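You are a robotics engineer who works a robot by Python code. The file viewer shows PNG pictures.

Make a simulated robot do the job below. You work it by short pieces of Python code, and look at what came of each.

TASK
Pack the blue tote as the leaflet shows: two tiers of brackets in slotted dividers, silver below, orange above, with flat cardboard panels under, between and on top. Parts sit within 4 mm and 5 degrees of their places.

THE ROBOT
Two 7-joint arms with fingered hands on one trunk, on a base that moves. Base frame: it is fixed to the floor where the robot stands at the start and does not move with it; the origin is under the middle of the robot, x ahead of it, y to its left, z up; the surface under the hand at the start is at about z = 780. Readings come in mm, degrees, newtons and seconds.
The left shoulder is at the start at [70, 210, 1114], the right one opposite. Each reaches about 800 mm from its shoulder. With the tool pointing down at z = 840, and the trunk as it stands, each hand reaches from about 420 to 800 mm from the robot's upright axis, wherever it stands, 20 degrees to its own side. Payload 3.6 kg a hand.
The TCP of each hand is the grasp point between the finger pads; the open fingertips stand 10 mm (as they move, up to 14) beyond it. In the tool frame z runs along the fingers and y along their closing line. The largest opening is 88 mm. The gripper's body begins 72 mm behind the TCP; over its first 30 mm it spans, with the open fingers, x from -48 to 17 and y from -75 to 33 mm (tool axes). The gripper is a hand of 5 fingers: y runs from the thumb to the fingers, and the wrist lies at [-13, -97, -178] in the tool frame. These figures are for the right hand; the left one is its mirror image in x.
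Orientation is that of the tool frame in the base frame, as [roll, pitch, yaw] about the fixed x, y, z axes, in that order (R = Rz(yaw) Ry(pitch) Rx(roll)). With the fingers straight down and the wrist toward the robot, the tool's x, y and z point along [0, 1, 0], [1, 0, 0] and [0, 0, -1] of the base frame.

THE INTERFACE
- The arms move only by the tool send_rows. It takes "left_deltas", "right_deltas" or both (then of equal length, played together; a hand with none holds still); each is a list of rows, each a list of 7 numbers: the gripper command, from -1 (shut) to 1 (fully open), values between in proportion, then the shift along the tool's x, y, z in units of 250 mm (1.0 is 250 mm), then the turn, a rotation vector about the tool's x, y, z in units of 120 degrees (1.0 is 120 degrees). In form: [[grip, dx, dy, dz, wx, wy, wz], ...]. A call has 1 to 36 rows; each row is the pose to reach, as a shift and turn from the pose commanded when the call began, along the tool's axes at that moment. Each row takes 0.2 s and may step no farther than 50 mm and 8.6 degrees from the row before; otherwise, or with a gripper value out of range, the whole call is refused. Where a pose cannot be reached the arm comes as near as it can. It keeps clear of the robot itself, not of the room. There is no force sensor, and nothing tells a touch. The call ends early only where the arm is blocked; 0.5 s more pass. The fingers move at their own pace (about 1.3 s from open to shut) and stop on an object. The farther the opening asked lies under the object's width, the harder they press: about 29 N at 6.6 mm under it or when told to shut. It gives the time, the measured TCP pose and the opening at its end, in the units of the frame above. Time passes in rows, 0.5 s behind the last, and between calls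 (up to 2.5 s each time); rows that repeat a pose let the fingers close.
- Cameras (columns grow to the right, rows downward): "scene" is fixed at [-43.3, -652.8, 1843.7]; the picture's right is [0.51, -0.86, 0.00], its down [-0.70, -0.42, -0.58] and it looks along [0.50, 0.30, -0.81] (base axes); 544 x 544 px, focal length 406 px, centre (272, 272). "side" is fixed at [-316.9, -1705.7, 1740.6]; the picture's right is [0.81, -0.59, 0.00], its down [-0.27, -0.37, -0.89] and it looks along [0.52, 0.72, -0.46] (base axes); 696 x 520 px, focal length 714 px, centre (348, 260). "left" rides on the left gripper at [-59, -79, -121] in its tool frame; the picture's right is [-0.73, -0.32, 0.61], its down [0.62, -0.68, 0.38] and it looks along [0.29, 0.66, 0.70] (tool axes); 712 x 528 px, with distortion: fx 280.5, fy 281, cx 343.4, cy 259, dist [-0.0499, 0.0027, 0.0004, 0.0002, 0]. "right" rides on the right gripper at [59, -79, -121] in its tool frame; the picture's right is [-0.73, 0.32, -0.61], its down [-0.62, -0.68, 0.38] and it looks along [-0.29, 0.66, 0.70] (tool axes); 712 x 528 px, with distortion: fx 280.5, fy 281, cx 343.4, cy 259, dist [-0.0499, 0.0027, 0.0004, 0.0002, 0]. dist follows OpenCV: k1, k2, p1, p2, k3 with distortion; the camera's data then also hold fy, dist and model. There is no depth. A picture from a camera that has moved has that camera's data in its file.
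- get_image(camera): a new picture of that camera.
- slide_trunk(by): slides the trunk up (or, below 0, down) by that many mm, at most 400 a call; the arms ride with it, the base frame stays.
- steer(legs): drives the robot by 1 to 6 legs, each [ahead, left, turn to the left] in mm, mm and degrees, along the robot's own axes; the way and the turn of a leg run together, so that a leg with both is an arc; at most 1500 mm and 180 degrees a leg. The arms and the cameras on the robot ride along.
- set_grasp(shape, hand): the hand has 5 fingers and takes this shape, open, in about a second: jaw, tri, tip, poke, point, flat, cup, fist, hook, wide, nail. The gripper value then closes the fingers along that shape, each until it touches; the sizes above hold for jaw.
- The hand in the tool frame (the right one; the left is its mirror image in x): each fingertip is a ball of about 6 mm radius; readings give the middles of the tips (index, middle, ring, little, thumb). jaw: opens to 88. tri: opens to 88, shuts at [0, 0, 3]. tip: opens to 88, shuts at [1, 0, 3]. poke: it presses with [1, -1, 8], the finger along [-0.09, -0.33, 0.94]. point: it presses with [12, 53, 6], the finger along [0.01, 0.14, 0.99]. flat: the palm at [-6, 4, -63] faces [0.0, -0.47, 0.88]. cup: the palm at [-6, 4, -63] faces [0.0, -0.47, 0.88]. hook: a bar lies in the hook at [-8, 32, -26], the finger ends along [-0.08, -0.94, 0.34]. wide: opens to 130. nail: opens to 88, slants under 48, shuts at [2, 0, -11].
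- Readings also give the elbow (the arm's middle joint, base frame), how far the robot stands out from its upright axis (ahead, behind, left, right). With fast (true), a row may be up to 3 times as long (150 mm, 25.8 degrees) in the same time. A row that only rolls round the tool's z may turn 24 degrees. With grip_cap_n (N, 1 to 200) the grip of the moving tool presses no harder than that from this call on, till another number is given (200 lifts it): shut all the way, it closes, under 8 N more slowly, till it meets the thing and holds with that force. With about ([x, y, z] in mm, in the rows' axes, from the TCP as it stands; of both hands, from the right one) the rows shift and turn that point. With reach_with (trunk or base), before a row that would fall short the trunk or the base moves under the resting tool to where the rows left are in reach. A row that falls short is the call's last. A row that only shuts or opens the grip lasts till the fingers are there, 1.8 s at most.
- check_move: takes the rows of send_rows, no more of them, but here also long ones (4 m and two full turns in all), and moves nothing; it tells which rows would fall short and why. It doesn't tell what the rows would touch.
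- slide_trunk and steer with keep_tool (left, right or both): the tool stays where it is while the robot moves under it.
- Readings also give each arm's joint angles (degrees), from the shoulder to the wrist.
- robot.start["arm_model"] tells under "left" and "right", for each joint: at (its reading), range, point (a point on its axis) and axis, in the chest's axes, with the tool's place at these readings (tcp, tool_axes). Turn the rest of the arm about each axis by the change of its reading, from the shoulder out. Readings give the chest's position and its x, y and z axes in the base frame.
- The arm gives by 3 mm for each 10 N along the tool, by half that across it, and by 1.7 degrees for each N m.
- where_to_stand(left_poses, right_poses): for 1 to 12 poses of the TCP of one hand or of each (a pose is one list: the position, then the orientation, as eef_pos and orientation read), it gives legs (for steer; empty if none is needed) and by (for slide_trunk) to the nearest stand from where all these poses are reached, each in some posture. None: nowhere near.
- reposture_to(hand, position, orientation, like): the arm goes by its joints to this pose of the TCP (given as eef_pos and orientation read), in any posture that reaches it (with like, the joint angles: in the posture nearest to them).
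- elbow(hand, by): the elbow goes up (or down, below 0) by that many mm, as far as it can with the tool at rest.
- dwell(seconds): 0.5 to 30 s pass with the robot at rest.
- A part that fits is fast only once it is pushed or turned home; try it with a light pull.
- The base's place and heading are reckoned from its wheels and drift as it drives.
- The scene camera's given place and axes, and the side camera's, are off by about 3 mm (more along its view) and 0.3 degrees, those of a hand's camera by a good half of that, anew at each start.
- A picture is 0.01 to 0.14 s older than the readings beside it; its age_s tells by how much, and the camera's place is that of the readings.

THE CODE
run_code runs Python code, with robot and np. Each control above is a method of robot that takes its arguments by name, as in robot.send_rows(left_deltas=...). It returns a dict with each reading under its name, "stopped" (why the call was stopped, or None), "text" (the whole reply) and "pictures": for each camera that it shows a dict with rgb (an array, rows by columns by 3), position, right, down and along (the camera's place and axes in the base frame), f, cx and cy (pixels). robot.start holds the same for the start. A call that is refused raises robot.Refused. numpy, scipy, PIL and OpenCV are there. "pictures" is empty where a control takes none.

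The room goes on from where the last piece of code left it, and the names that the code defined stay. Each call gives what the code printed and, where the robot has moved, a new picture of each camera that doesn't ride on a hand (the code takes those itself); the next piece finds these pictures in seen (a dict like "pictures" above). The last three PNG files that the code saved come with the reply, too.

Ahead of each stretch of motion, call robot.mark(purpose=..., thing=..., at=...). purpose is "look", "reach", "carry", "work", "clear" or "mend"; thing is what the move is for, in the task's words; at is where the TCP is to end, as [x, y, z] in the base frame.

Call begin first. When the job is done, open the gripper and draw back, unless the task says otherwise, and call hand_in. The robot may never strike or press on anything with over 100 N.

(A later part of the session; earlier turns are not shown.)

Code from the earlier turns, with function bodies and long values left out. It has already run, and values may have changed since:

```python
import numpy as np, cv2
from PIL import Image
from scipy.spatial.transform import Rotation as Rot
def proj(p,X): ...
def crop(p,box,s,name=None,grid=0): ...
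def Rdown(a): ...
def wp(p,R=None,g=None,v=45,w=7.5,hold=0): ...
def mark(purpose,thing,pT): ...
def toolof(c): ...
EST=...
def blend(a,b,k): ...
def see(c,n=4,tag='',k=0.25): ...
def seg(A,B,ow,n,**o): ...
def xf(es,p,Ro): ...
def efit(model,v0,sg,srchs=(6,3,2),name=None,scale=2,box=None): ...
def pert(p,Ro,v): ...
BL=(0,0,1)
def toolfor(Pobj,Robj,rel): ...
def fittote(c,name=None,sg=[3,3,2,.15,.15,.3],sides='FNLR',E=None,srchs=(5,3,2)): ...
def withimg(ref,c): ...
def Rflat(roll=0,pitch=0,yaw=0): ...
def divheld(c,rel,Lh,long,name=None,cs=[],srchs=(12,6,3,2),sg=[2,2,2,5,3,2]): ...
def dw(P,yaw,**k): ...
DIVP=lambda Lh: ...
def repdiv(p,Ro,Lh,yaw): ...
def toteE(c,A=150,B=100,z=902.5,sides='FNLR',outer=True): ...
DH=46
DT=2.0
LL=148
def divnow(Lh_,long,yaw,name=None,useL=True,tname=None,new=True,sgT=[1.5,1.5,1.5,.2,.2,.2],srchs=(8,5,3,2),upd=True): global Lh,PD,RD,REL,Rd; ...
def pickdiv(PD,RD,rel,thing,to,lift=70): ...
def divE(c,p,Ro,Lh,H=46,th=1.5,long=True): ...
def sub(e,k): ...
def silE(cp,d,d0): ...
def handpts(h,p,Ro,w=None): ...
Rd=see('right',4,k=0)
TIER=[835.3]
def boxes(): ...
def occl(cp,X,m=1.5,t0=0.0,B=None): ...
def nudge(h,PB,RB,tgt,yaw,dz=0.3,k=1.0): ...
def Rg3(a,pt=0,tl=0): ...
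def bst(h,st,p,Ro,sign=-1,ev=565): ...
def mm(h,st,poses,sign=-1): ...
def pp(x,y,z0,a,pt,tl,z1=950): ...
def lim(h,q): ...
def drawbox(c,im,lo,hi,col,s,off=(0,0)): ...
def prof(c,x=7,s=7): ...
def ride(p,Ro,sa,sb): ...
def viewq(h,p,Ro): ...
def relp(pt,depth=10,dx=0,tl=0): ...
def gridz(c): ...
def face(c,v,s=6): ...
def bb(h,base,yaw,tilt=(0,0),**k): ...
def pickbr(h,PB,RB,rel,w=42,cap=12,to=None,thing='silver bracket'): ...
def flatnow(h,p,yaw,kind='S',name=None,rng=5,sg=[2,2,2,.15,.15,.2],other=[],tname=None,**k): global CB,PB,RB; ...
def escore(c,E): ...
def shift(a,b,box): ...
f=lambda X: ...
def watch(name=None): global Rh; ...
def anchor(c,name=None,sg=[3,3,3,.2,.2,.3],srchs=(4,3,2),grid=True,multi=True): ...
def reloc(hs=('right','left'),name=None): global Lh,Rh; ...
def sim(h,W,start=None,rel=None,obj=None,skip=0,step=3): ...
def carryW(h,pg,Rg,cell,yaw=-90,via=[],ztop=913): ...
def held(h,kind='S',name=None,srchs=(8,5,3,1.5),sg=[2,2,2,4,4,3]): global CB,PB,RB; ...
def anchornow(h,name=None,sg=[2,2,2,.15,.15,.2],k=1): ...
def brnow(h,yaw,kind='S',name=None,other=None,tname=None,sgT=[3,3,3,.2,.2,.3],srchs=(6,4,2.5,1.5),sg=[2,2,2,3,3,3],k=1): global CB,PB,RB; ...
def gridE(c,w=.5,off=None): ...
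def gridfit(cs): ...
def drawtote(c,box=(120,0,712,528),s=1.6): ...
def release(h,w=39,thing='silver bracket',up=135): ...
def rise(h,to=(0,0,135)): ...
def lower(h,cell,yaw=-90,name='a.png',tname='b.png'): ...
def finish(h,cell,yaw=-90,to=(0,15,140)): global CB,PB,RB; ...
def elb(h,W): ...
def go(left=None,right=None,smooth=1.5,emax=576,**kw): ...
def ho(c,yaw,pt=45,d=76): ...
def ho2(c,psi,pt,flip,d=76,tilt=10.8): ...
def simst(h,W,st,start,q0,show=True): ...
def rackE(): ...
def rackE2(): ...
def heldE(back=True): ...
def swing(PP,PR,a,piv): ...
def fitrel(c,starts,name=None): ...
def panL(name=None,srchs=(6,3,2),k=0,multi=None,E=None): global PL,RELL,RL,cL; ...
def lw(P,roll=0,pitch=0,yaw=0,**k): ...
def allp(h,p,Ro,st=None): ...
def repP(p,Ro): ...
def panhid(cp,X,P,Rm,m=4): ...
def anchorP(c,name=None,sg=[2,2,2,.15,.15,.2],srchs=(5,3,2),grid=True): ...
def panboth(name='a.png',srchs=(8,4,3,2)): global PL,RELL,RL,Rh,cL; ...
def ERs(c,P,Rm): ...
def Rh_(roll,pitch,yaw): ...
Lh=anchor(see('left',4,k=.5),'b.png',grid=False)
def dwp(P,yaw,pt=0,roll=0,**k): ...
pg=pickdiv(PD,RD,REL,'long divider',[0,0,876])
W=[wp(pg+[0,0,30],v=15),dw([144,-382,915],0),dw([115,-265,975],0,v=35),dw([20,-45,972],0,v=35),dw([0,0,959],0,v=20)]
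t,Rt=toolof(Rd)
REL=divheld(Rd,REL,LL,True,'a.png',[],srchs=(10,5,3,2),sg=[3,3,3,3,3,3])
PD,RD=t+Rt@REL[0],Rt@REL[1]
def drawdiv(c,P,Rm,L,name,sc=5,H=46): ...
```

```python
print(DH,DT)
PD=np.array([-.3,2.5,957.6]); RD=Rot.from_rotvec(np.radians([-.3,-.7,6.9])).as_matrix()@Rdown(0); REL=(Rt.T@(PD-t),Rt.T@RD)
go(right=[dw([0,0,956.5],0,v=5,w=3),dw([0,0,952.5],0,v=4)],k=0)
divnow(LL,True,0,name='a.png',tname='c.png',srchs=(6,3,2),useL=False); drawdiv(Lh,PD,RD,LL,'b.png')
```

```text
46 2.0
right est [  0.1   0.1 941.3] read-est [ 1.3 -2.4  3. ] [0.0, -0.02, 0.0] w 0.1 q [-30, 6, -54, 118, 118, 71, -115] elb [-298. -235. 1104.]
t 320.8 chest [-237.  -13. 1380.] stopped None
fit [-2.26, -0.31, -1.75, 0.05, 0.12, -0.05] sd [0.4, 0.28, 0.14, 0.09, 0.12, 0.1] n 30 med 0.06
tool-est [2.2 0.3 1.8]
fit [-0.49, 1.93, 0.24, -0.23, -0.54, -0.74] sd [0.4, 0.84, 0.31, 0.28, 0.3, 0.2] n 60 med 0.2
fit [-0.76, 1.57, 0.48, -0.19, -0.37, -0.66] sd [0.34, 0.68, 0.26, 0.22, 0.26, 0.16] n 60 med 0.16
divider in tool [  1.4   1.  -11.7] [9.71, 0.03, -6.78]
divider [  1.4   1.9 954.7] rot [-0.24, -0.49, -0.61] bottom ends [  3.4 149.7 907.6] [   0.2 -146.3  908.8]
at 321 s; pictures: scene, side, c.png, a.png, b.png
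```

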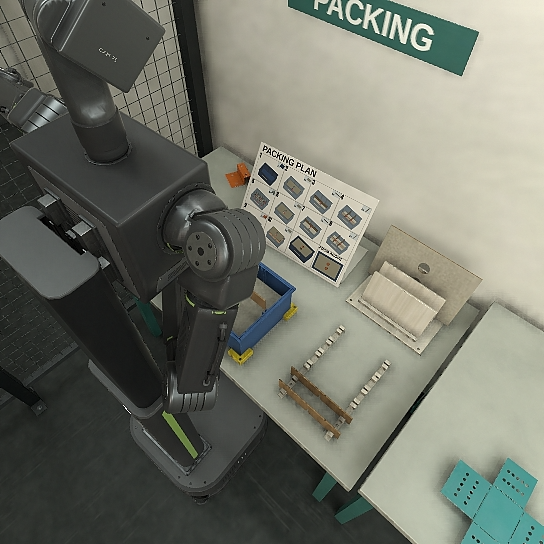

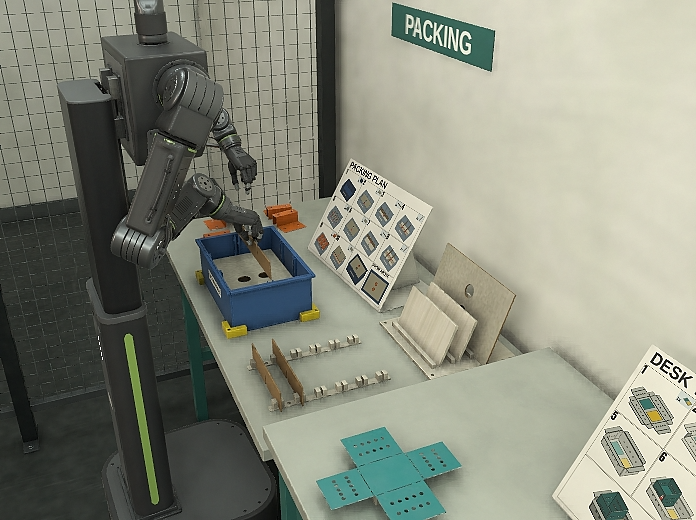

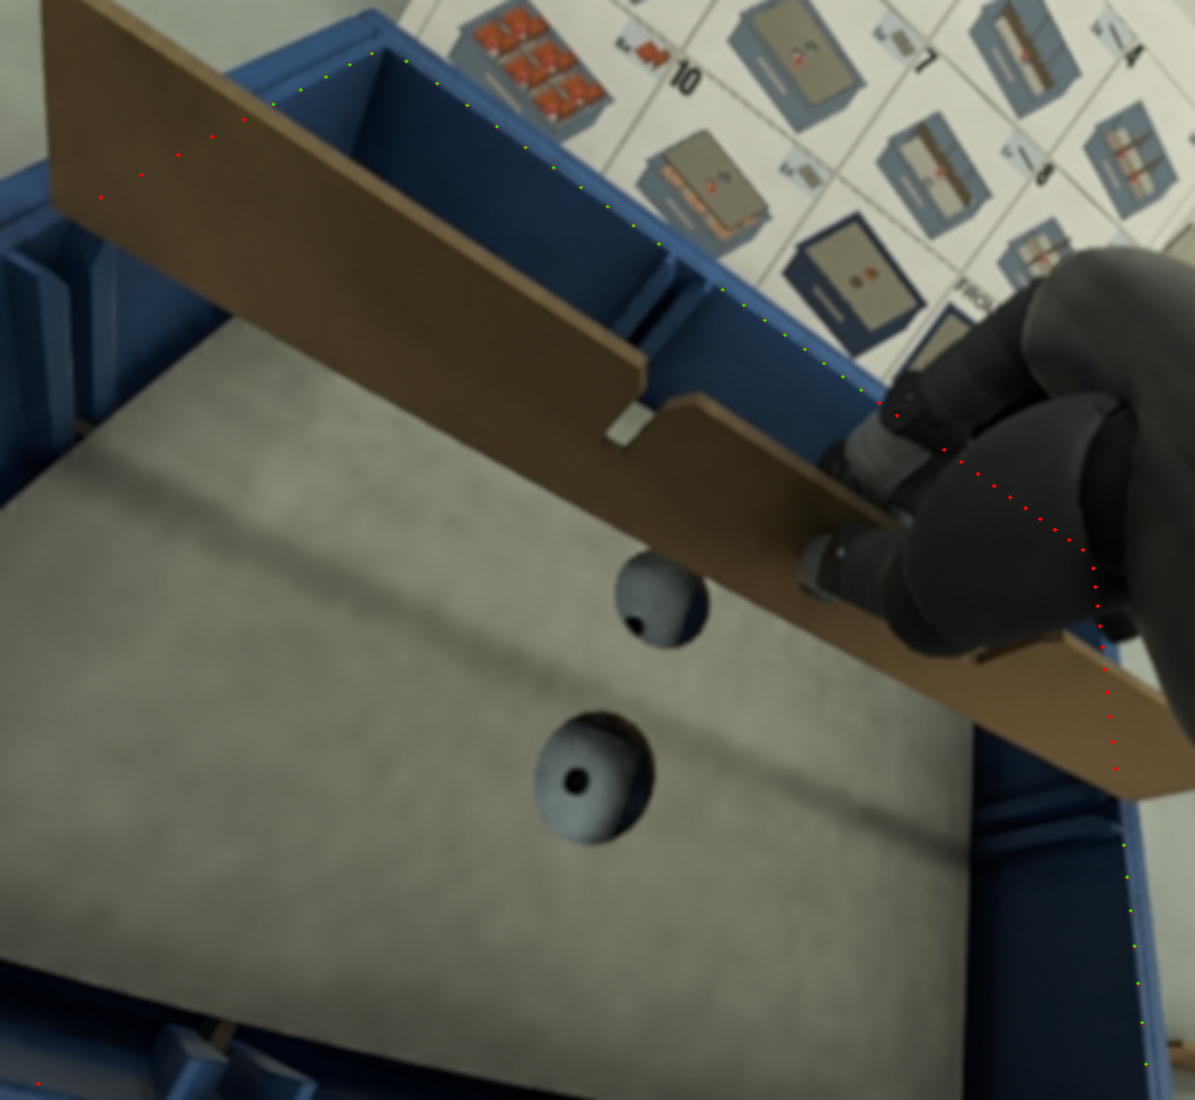

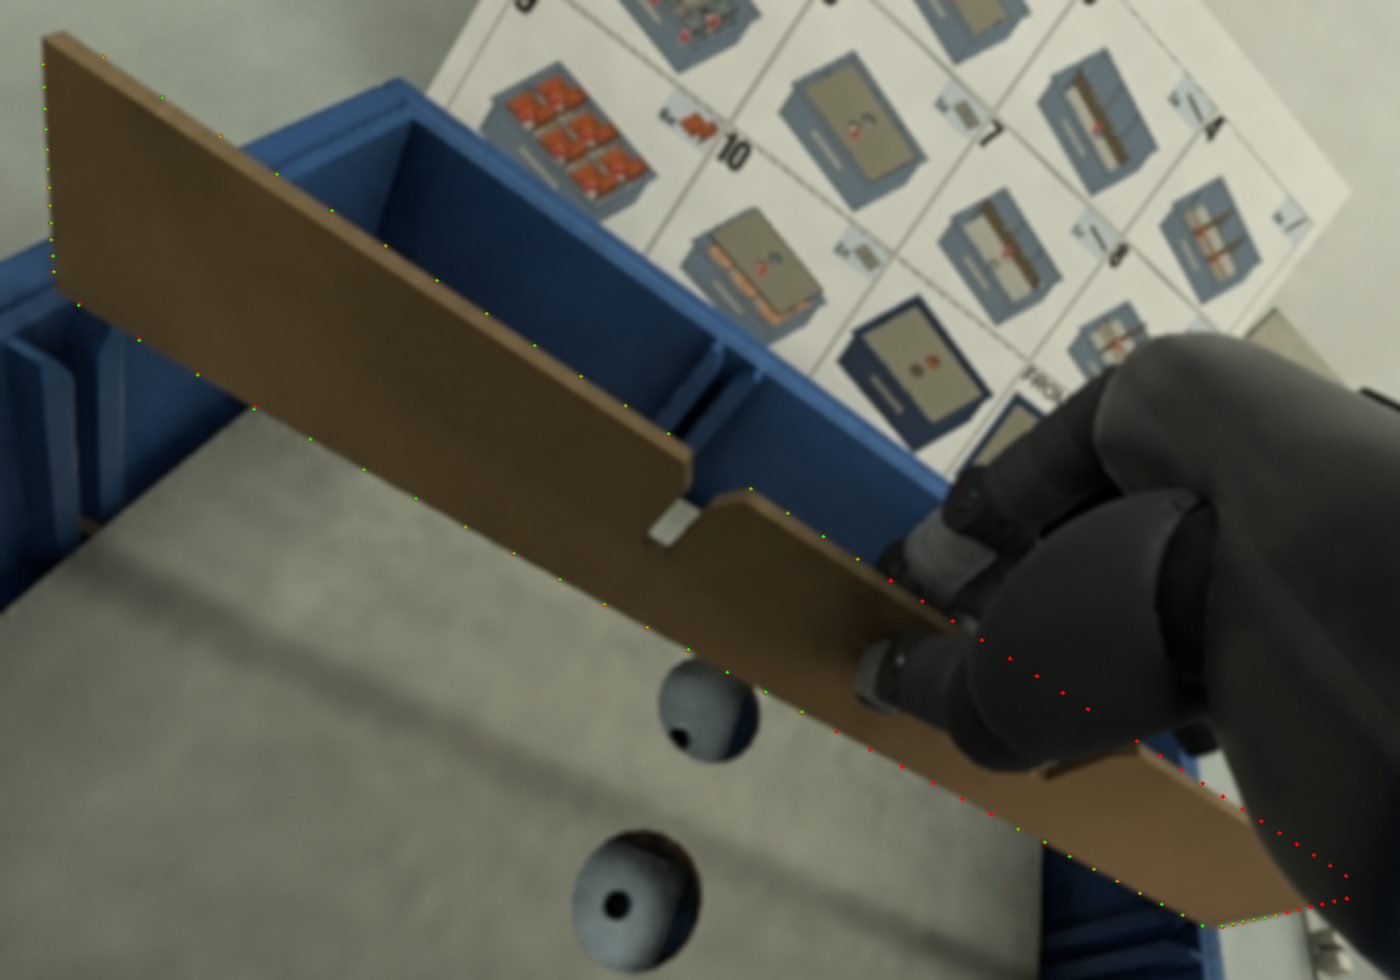

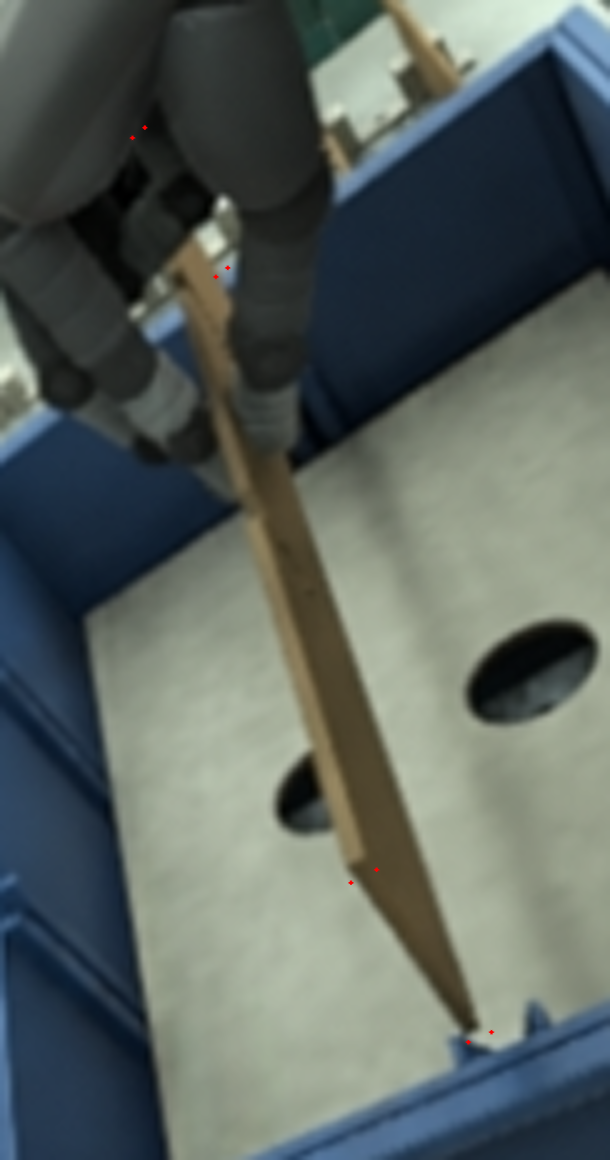

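```python
PAN2=(np.array([2.0,-0.4,841.5]),Rflat())
def platehid(cp,X,P,Rm,L,m=3):
    a=Rm.T@(cp-P); Y=(X-P)@Rm; d=a-Y; s=-Y[:,1]/np.where(np.abs(d[:,1])<1e-6,1e-6,d[:,1]); Hh=Y+s[:,None]*d
    return (s>0)&(s<1)&(np.abs(Hh[:,0])<L+m)&(Hh[:,2]>-m-3)&(Hh[:,2]<46+m+3)
def handhid(cp,X,h,m=3):
    S,r=handpts(h,*EST[h]); d=cp-X; L=np.linalg.norm(d,axis=1); d=d/L[:,None]; o=np.zeros(len(X),bool)
    for s_,r_ in zip(S[:-1],r[:-1]):
        tt=np.clip(((s_-X)*d).sum(1),0,L); o|=np.linalg.norm(X+d*tt[:,None]-s_,axis=1)<r_+m
    return o
def anchor2(c,name=None,plate=None,sg=[2,2,2,.15,.15,.2],srchs=(4,3,2),other=None):
    E=toteE(c,150,100,0)+(gridE(c,.7) if TIER[0] else []); Z=np.array([0,0,902.5]); E2=[]
    for e in E:
        if 'pol' not in e['o']: e['o']=dict(pol=-1,ch=BL,thr=3,w=.7)
    EP=xf(ERs(c,*PAN2),PAN2[0]-Z,PAN2[1])
    for e in EP:
        k=~occl(c['position'],e['X']+Z,m=1.5,t0=.01)
        if k.sum(): E.append(sub(e,k))
    for e in E:
        k=np.ones(len(e['X']),bool)
        if plate is not None: k&=~platehid(c['position'],e['X']+Z,*plate)
        if other: k&=~handhid(c['position'],e['X']+Z,other)
        if k.sum(): E2.append(sub(e,k))
    q=fittote(c,name,sg=sg,E=E2,srchs=srchs); print('cam shift',np.round(q['position']-c['position'],1)); return q
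Rd=anchor2(Rd,'c.png',(PD,RD,LL)); Lh=anchor2(Lh,None,(PD,RD,LL),other='right')
def divE2(c,P,Rm,L,H,th,long,other=None):
    E=divE(c,P+[0,0,100],Rm,L,H,th,long) if 0 else None
    cp=Rm.T@(c['position']-P); s=np.sign(cp[1]); o=dict(thr=3.0); E=[]
    for a,b in ([(-L+4,-60),(-40,40),(60,L-4)] if long else [(-L+4,0),(0,L-4)]): E.append(seg((a,-s*th,0),(b,-s*th,0),(0,-s,-1),12,**o))
    for a,b in ([(-L+4,0),(0,L-4)] if long else [(-L+4,-10),(10,L-4)]): E.append(seg((a,s*th,H),(b,s*th,H),(0,s,1),16,**o))
    for e in (-1,1):
        ye=s*th if cp[0]*e<L else -s*th
        E.append(seg((e*L,ye,3),(e*L,ye,H-3),(e,0,0) if cp[0]*e<L else (0,-s,0),12,**o))
    return E
def fitdiv2(cs,P,Rm,L,long,name=None,srchs=(4,3,2),dims=(None,46,1.5),sd=(.01,.01,.01),sg=[3,3,3,2,2,2]):
    K=[]
    for c in cs:
        k=[]
        for e in xf(divE2(c,P,Rm,L,46,1.5,long),P,Rm):
            m=~occl(c['position'],e['X'],m=1,t0=.002)
            if c['cam']=='left': m&=~handhid(c['position'],e['X'],'right')
            k.append(m)
        K.append(k)
    def mod(v): return [(c,[sub(e,m) for e,m in zip(xf(divE2(c,P,Rm,v[6],v[7],v[8],long),*pert(P,Rm,v)),k) if m.sum()]) for c,k in zip(cs,K)]
    v=efit(mod,[0]*6+[L,dims[1],dims[2]],list(sg)+list(sd),name=name,srchs=srchs); return pert(P,Rm,v)
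P_,R_=fitdiv2([Rd,Lh],PD,RD,LL,True,'a.png',sd=(1,1,.5)); repdiv(P_,R_,LL,0)
```

```text
fit [-0.56, -0.51, -0.03, 0.03, -0.16, -0.05] sd [0.1, 0.13, 0.07, 0.05, 0.07, 0.06] n 89 med 0.12
cam shift [0.9 0.5 0.2]
fit [1.08, -1.4, -0.12, -0.01, -0.07, -0.01] sd [0.07, 0.21, 0.1, 0.04, 0.06, 0.03] n 178 med 0.11
cam shift [-0.9  1.4  0.2]
fit [-0.05, -1.03, 1.28, 0.33, -0.64, 0.33, 148.94, 48.06, 1.39] sd [0.11, 0.32, 0.19, 0.09, 0.18, 0.05, 0.26, 0.24, 0.1] n 118 med 0.12
divider [  1.3   0.9 956. ] rot [0.09, -1.13, -0.28] bottom ends [  3.  149.  909.8] [   1.5 -147.   909.3]
at 321 s; pictures: c.png, a.png
```

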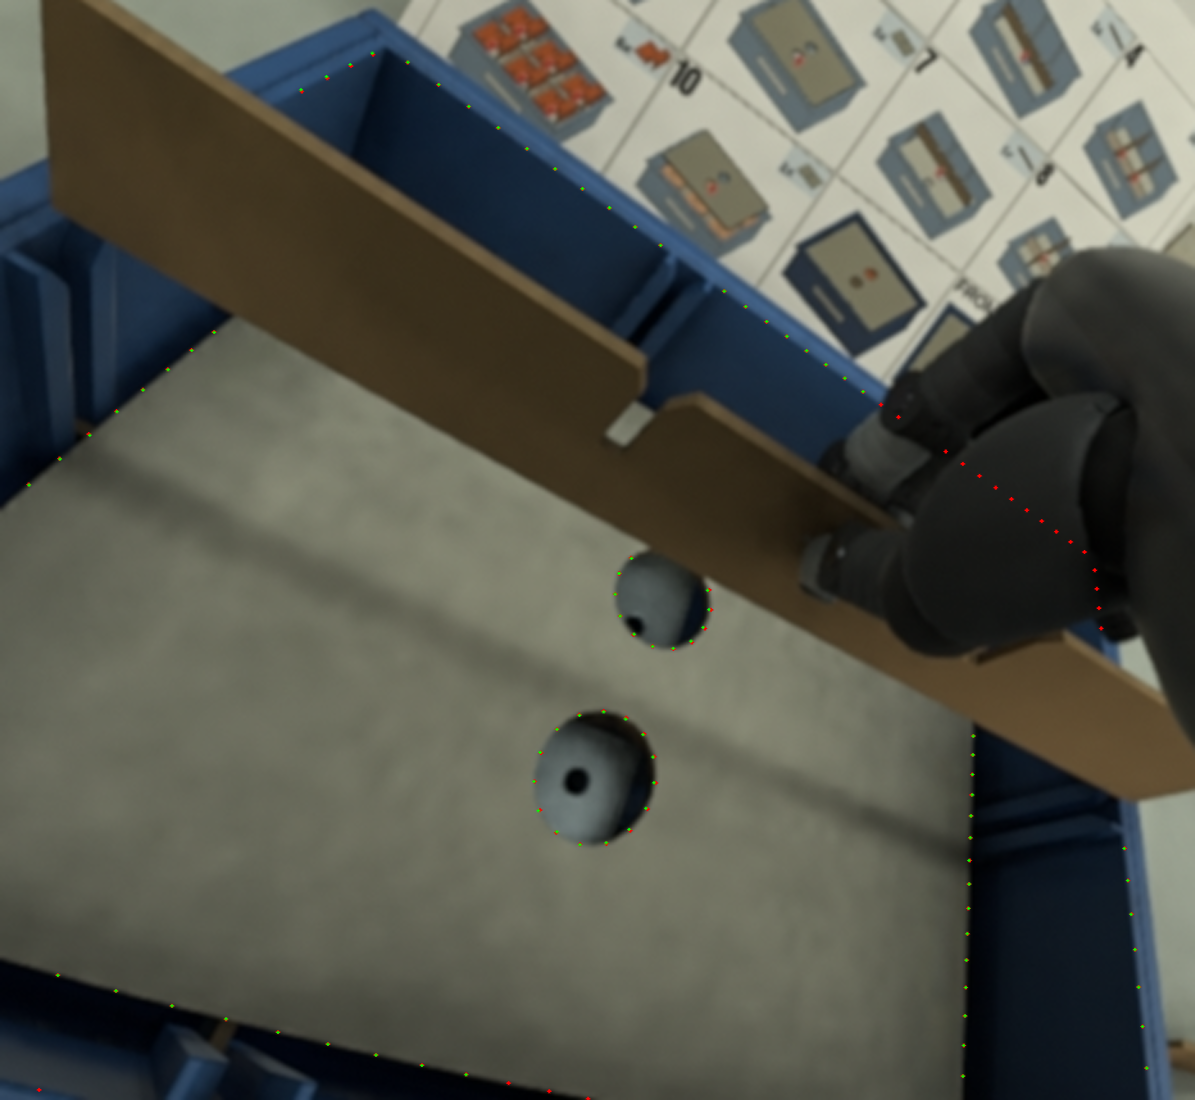

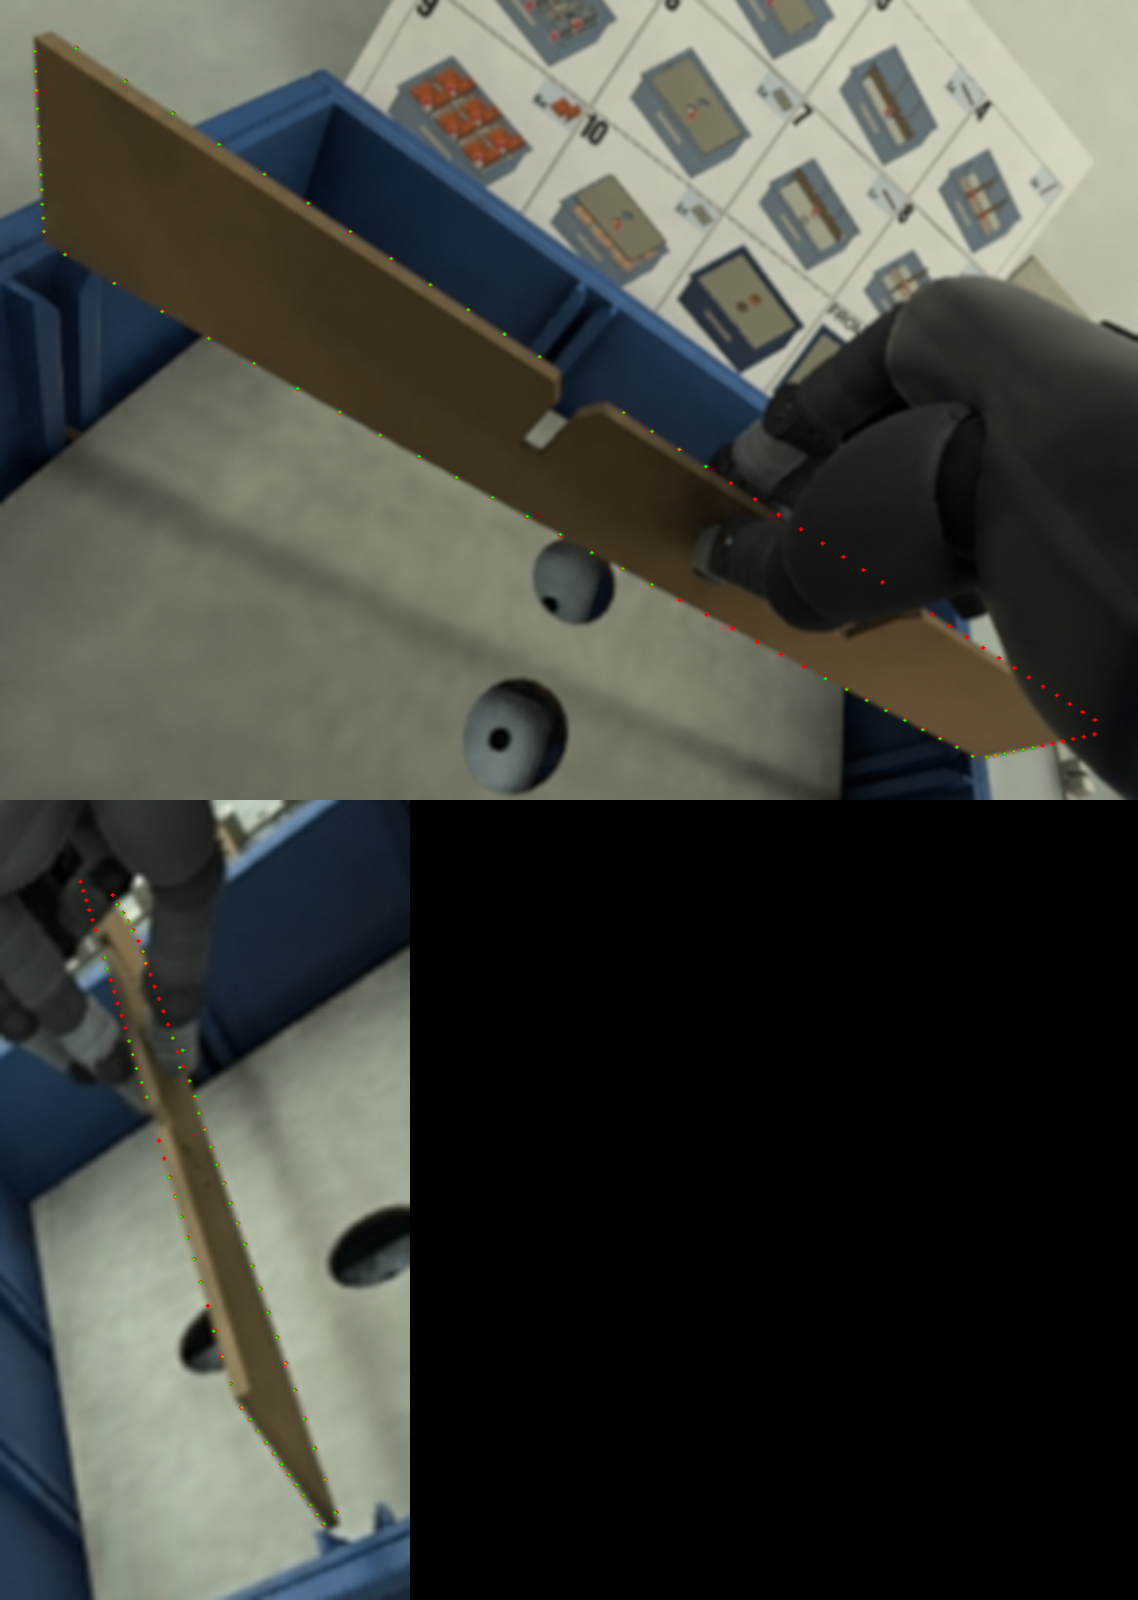

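```python
t,Rt=toolof(Rd); EST['right']=(t,Rt); PD,RD=P_,R_; REL=(Rt.T@(PD-t),Rt.T@RD); print(REL[0])
go(right=[dw([0,0,954],0,v=2.5,w=1),dw([0,0,940],0,v=5)],k=0)
def divnow2(L,long,yaw,name='a.png',useL=True,upd=1,srchs=(5,3,2)):
    global PD,RD,REL,Rd,Lh
    t,Rt=EST['right']; PD,RD=t+Rt@REL[0],Rt@REL[1]
    Rd=anchor2(see('right',4,k=0),None,(PD,RD,L),srchs=(6,3,2)); t,Rt=toolof(Rd); EST['right']=blend(EST['right'],(t,Rt),upd); PD,RD=t+Rt@REL[0],Rt@REL[1]
    Lh=withimg(Lh,see('left',4,k=0))
    PD,RD=fitdiv2([Rd]+([Lh] if useL else []),PD,RD,L,long,name,srchs=srchs,dims=(0,47.5,1.45),sd=(.2,.2,.02)); REL=(Rt.T@(PD-t),Rt.T@RD)
    print('in tool',REL[0],np.round(np.degrees(Rot.from_matrix(REL[1]).as_rotvec()),2).tolist()); repdiv(PD,RD,L,yaw)
divnow2(148.7,True,0)
```

```text
[ -0.3   0.7 -13. ]
right est [  1.4   0.1 927. ] read-est [-1.9 -1.3 -1.4] [0.09, -0.26, -0.18] w 0.1 q [-30, 6, -53, 116, 119, 70, -113] elb [-292. -241. 1104.]
t 322.3 chest [-238.  -10. 1381.] stopped None
fit [-0.52, -0.75, 1.43, -0.08, -0.02, 0.09] sd [0.1, 0.12, 0.06, 0.05, 0.07, 0.05] n 85 med 0.13
cam shift [ 0.7  0.7 -1.3]
fit [-0.61, 1.18, 0.02, -3.86, -0.81, -0.06, 148.68, 47.57, 1.45] sd [0.09, 0.17, 0.16, 0.08, 0.11, 0.04, 0.12, 0.12, 0.01] n 107 med 0.13
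in tool [  0.8  -0.1 -13.2] [7.89, -3.33, -7.25]
divider [ -0.1   1.9 938.6] rot [-3.78, -0.79, -0.15] bottom ends [  1.  147.2 882.4] [   0.1 -149.6  902. ]
at 322 s; pictures: scene, side, a.png
```

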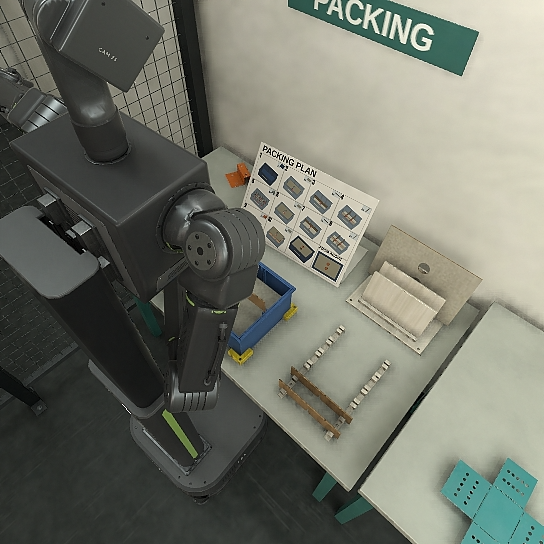

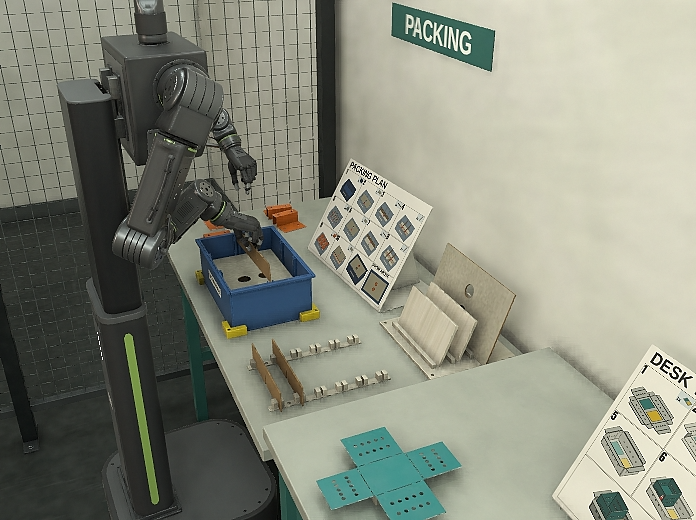

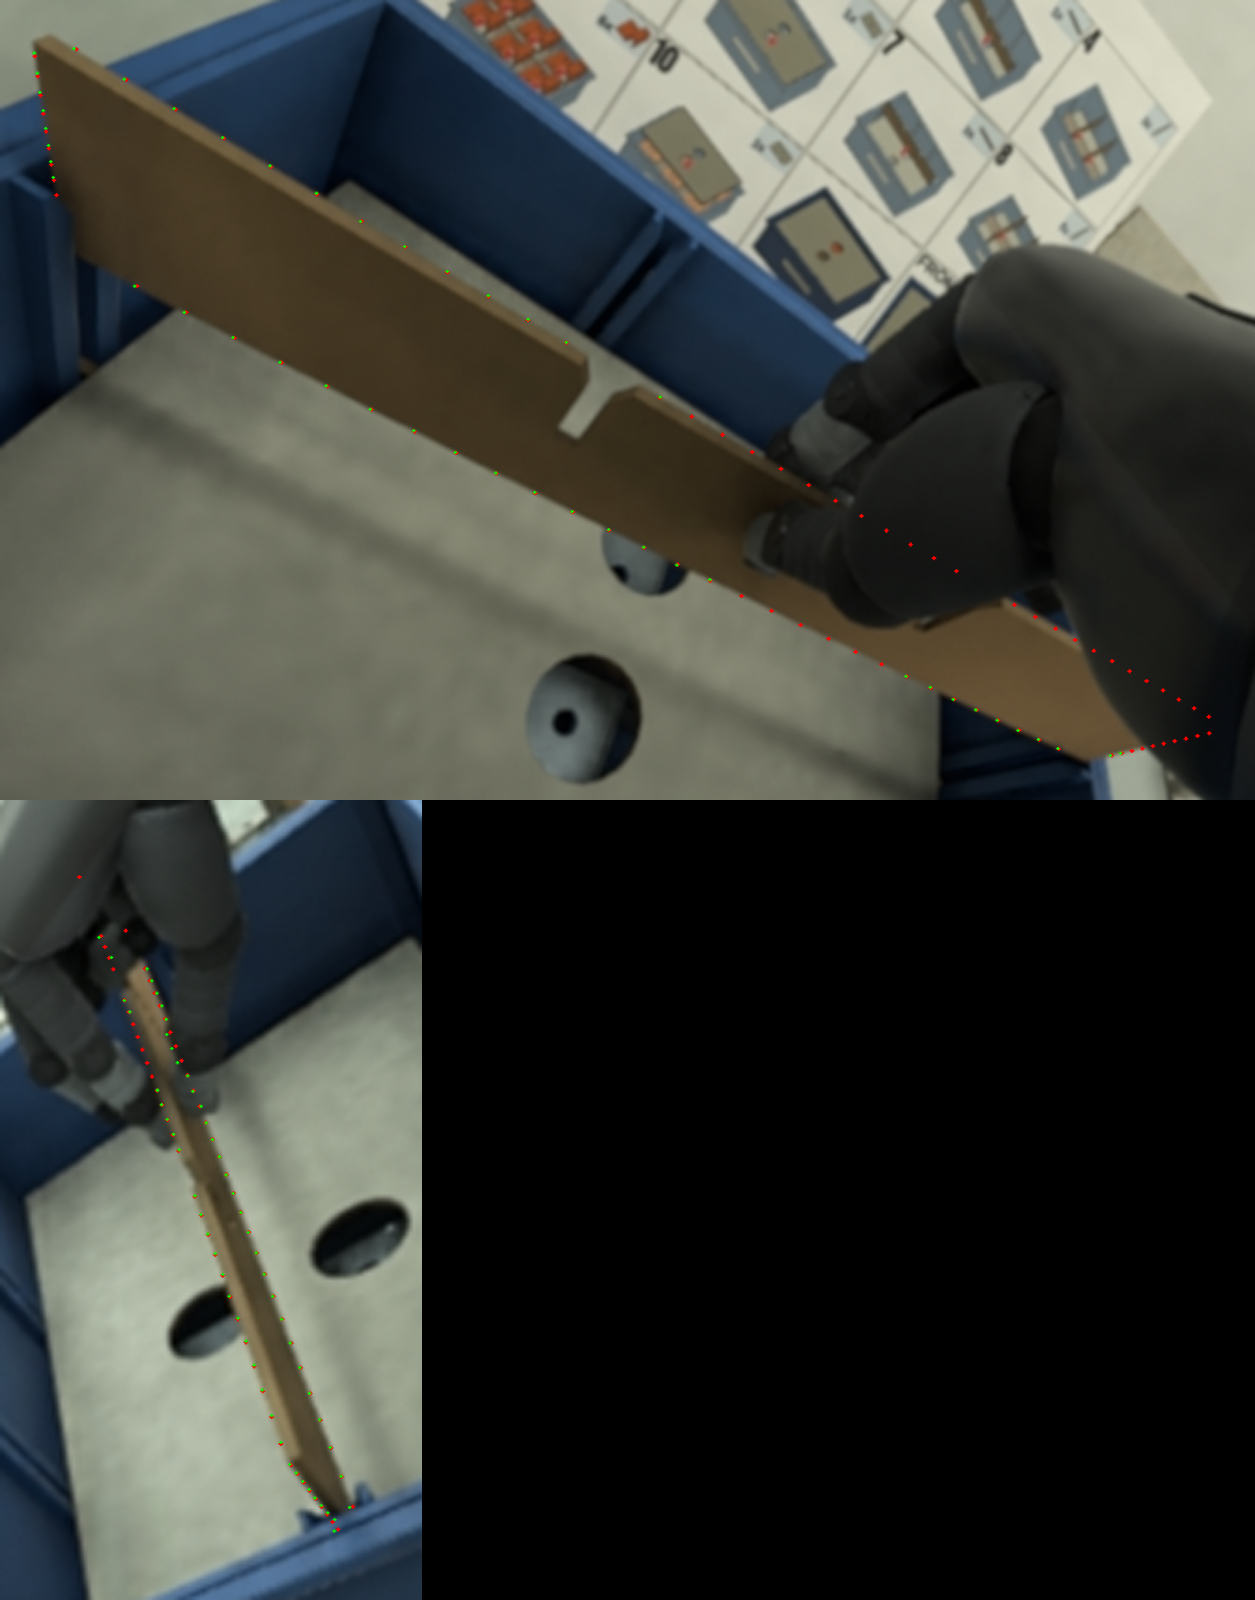

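```python
def zoomat(c,X,hw,s,pts=[]):
    uv=proj(c,np.array(X,float)); b=(int(uv[0])-hw,int(uv[1])-hw,int(uv[0])+hw,int(uv[1])+hw); b=(max(b[0],0),max(b[1],0),min(b[2],712),min(b[3],528)); im=crop(c,b,s); im=(255*(im/255.)**.6).astype(np.uint8)
    for P,col in pts:
        for u in proj(c,np.array(P,float).reshape(-1,3)): cv2.circle(im,tuple(np.round((u-b[:2]+.5)*s*8-4).astype(int).tolist()),14,col,-1,cv2.LINE_AA,3)
    return np.pad(im,((0,2*hw*s-im.shape[0]),(0,2*hw*s-im.shape[1]),(0,0)))
rimR=[[u,-150,902.5] for u in range(-24,25,6)]; rimL=[[u,150,902.5] for u in range(-24,25,6)]
cr_=[PD+RD@[-148.7,-1.5,z] for z in (47.5,40,30)]; cl_=[PD+RD@[148.7,-1.5,z] for z in (47.5,40,30,20,10)]
Image.fromarray(np.hstack([zoomat(Rd,[0,-150,902],25,14,[(rimR,(255,0,0)),(cr_,(0,255,0))]),zoomat(Rd,[0,150,902],50,7,[(rimL,(255,0,0)),(cl_,(0,255,0))])])).save('a.png')
```

```text
at 322 s; pictures: a.png
```

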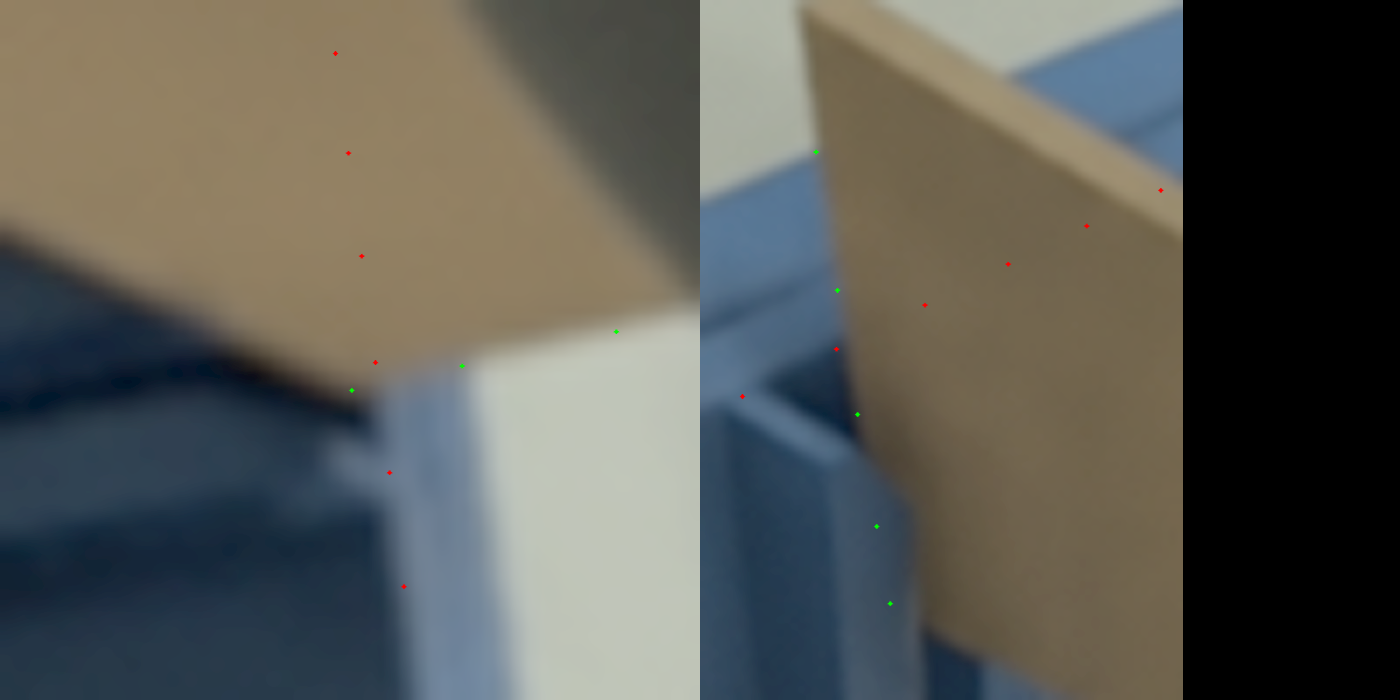

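```python
def dwr(P,rv,yaw,**k): return wp(*toolfor(P,Rot.from_rotvec(np.radians(rv)).as_matrix()@Rdown(yaw),REL),**k)
mark('mend','long divider',[0,0,920])
go(right=[dwr([0,2.7,939],[-3.4,-.5,0],0,v=1.2,w=1),dwr([0,.5,937],[0,0,0],0,v=3,w=1.2),dwr([0,.3,932],[0,0,0],0,v=4)],k=0,smooth=.5)
divnow2(148.7,True,0)
```

```text
right est [  1.8   0.1 918.9] read-est [-0.7 -0.7  3.8] [-0.25, -0.3, -0.02] w 0.1 q [-30, 8, -52, 117, 122, 67, -112] elb [-294. -249. 1106.]
t 323.7 chest [-237.  -10. 1379.] stopped None
fit [-0.7, -0.4, -2.39, 0.2, -0.07, -0.14] sd [0.09, 0.12, 0.06, 0.05, 0.06, 0.05] n 103 med 0.1
cam shift [0.7 0.6 2.3]
fit [0.23, 1.76, -0.3, -4.86, 0.17, -0.29, 148.71, 47.57, 1.45] sd [0.14, 0.18, 0.22, 0.11, 0.13, 0.06, 0.13, 0.12, 0.01] n 104 med 0.16
in tool [  2.6  -0.1 -12.7] [7.76, -8.21, -7.28]
divider [  1.    2.6 934.1] rot [-5.06, 0.25, -0.15] bottom ends [  1.1 146.6 874.6] [   0.4 -149.6  900.9]
at 324 s; pictures: scene, side, a.png
```

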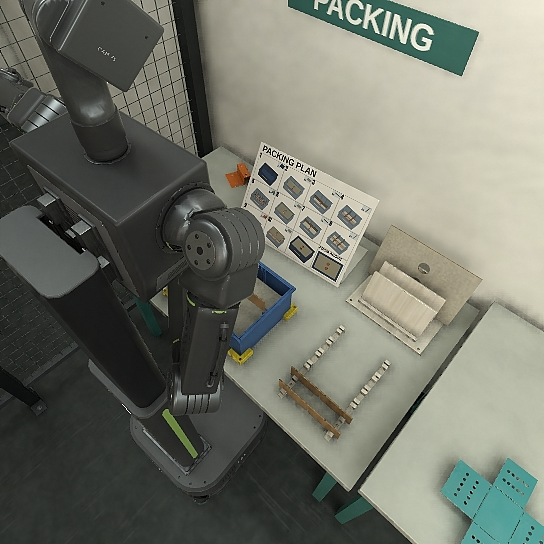

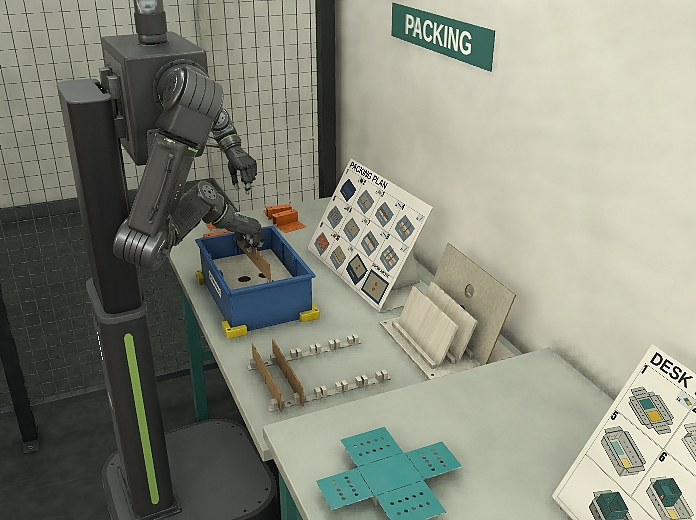

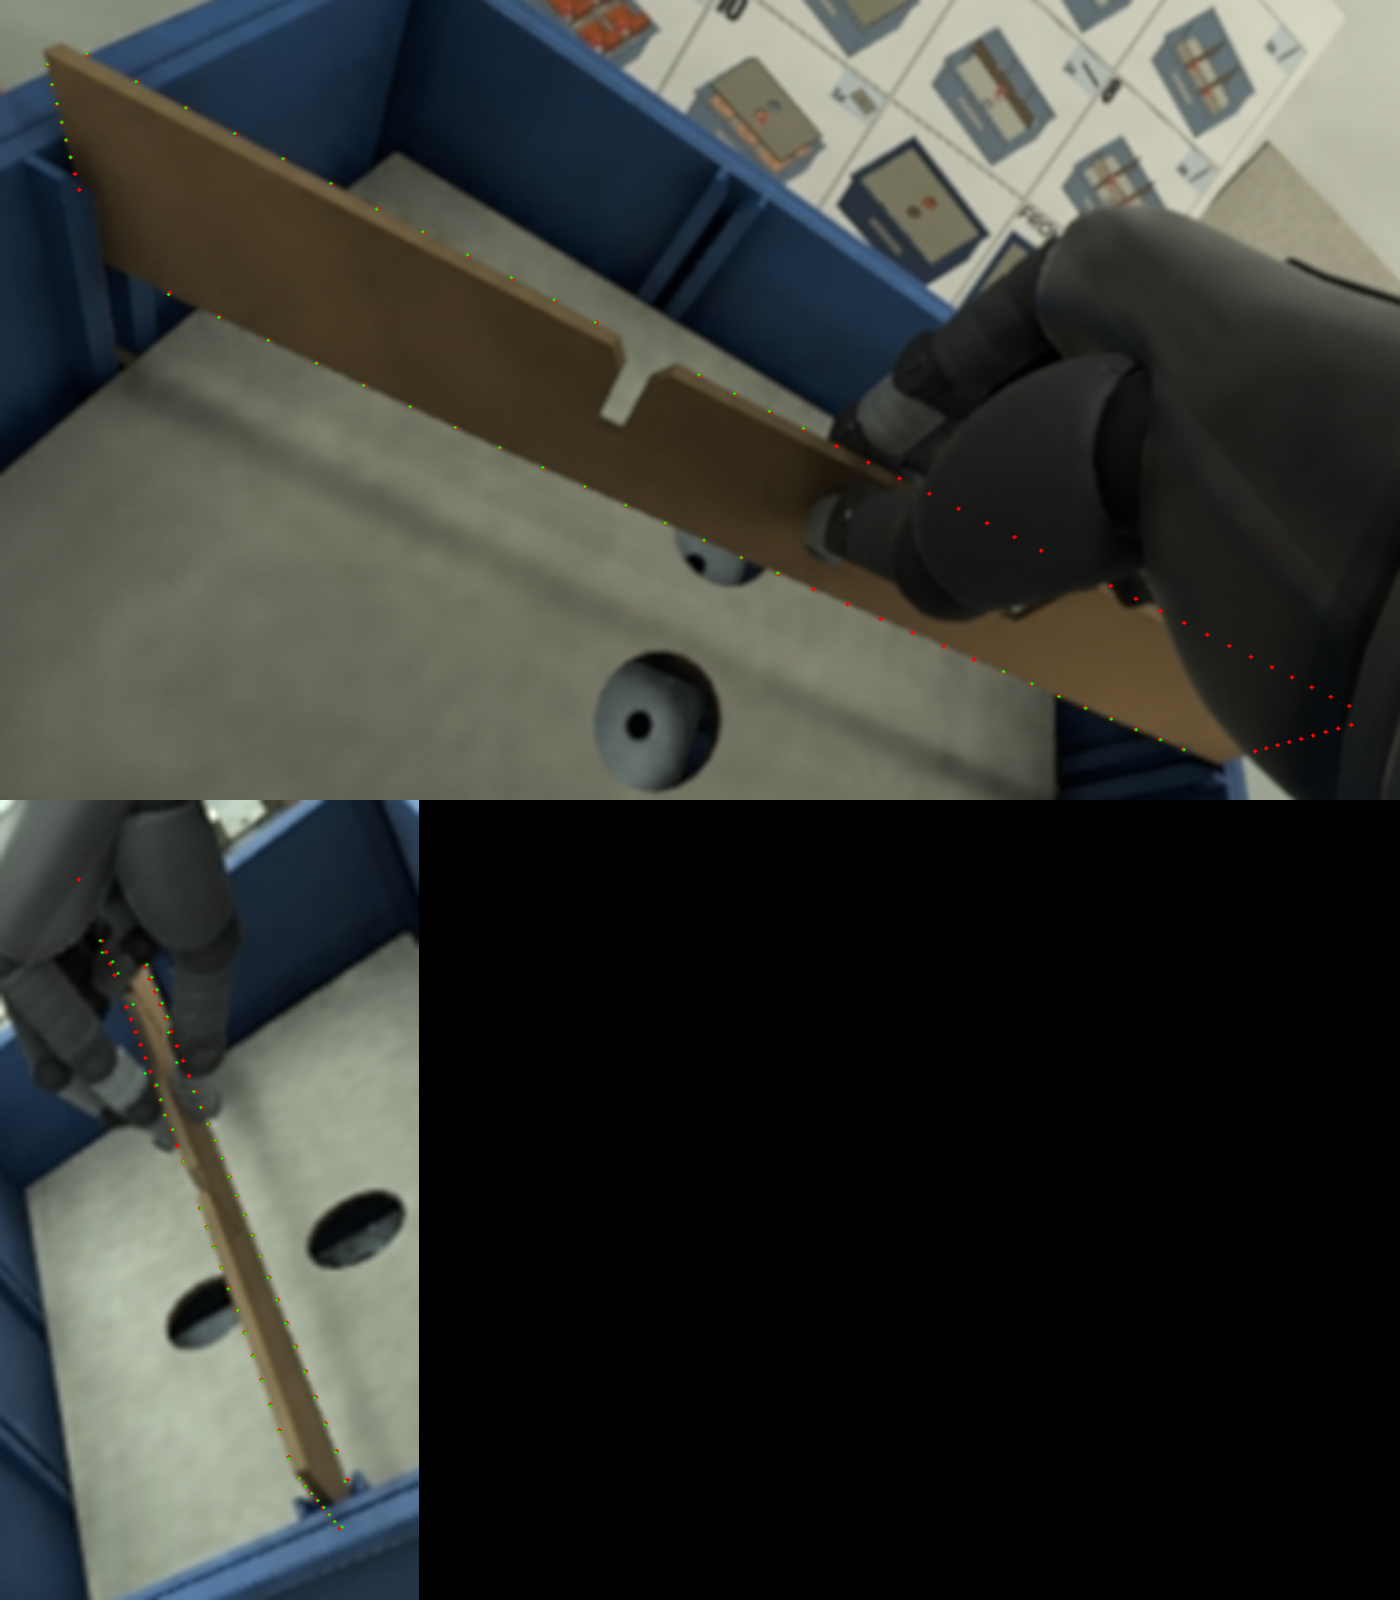

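```python
def dwb(vb,zr,tilt,u=0,**k):
    "bottom edge centre at v=vb, right bottom corner at height zr"
    Rm=Rot.from_rotvec(np.radians([tilt,0,0])).as_matrix()@Rdown(0); P=np.array([u,vb,0])-Rm@[0,0,47.5]; P[2]=zr-(Rm@[-148.7,0,47.5])[2]
    return wp(*toolfor(P,Rm,REL),**k)
go(right=[dwb(-.6,904,-4.5,v=2,w=1),dwb(.8,904.5,-2,v=4,w=1.2)],k=0,smooth=.5)
divnow2(148.7,True,0)
cr_=[PD+RD@[-148.7,-1.5,z] for z in (47.5,40,30)]; cl_=[PD+RD@[148.7,-1.5,z] for z in (47.5,40,30,20,10)]
Image.fromarray(np.hstack([zoomat(Rd,[0,-150,902],25,14,[(rimR,(255,0,0)),(cr_,(0,255,0))]),zoomat(Rd,[0,150,902],50,7,[(rimL,(255,0,0)),(cl_,(0,255,0))])])).save('b.png')
```

```text
right est [  1.6   1.1 933.9] read-est [-2.5 -4.6 -1.8] [0.11, -0.21, -0.31] w 0.1 q [-31, 10, -52, 120, 124, 66, -111] elb [-300. -261. 1108.]
t 325.4 chest [-237.  -11. 1379.] stopped None
fit [0.86, 2.32, 2.51, -0.12, -0.09, 0.1] sd [0.1, 0.13, 0.06, 0.05, 0.07, 0.05] n 89 med 0.15
cam shift [-0.5 -2.5 -2.3]
fit [-1.6, 0.39, 0.49, 1.88, -2.59, -0.16, 148.67, 47.49, 1.45] sd [0.19, 0.24, 0.29, 0.17, 0.22, 0.06, 0.13, 0.13, 0.01] n 77 med 0.46
in tool [  2.8  -1.7 -13.4] [5.29, -6.17, -7.09]
divider [ -2.4   0.4 944.8] rot [0.0, -2.49, -0.31] bottom ends [  0.4 149.1 898.3] [  -1.2 -148.3  898.3]
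at 325 s; pictures: scene, side, a.png, b.png
```

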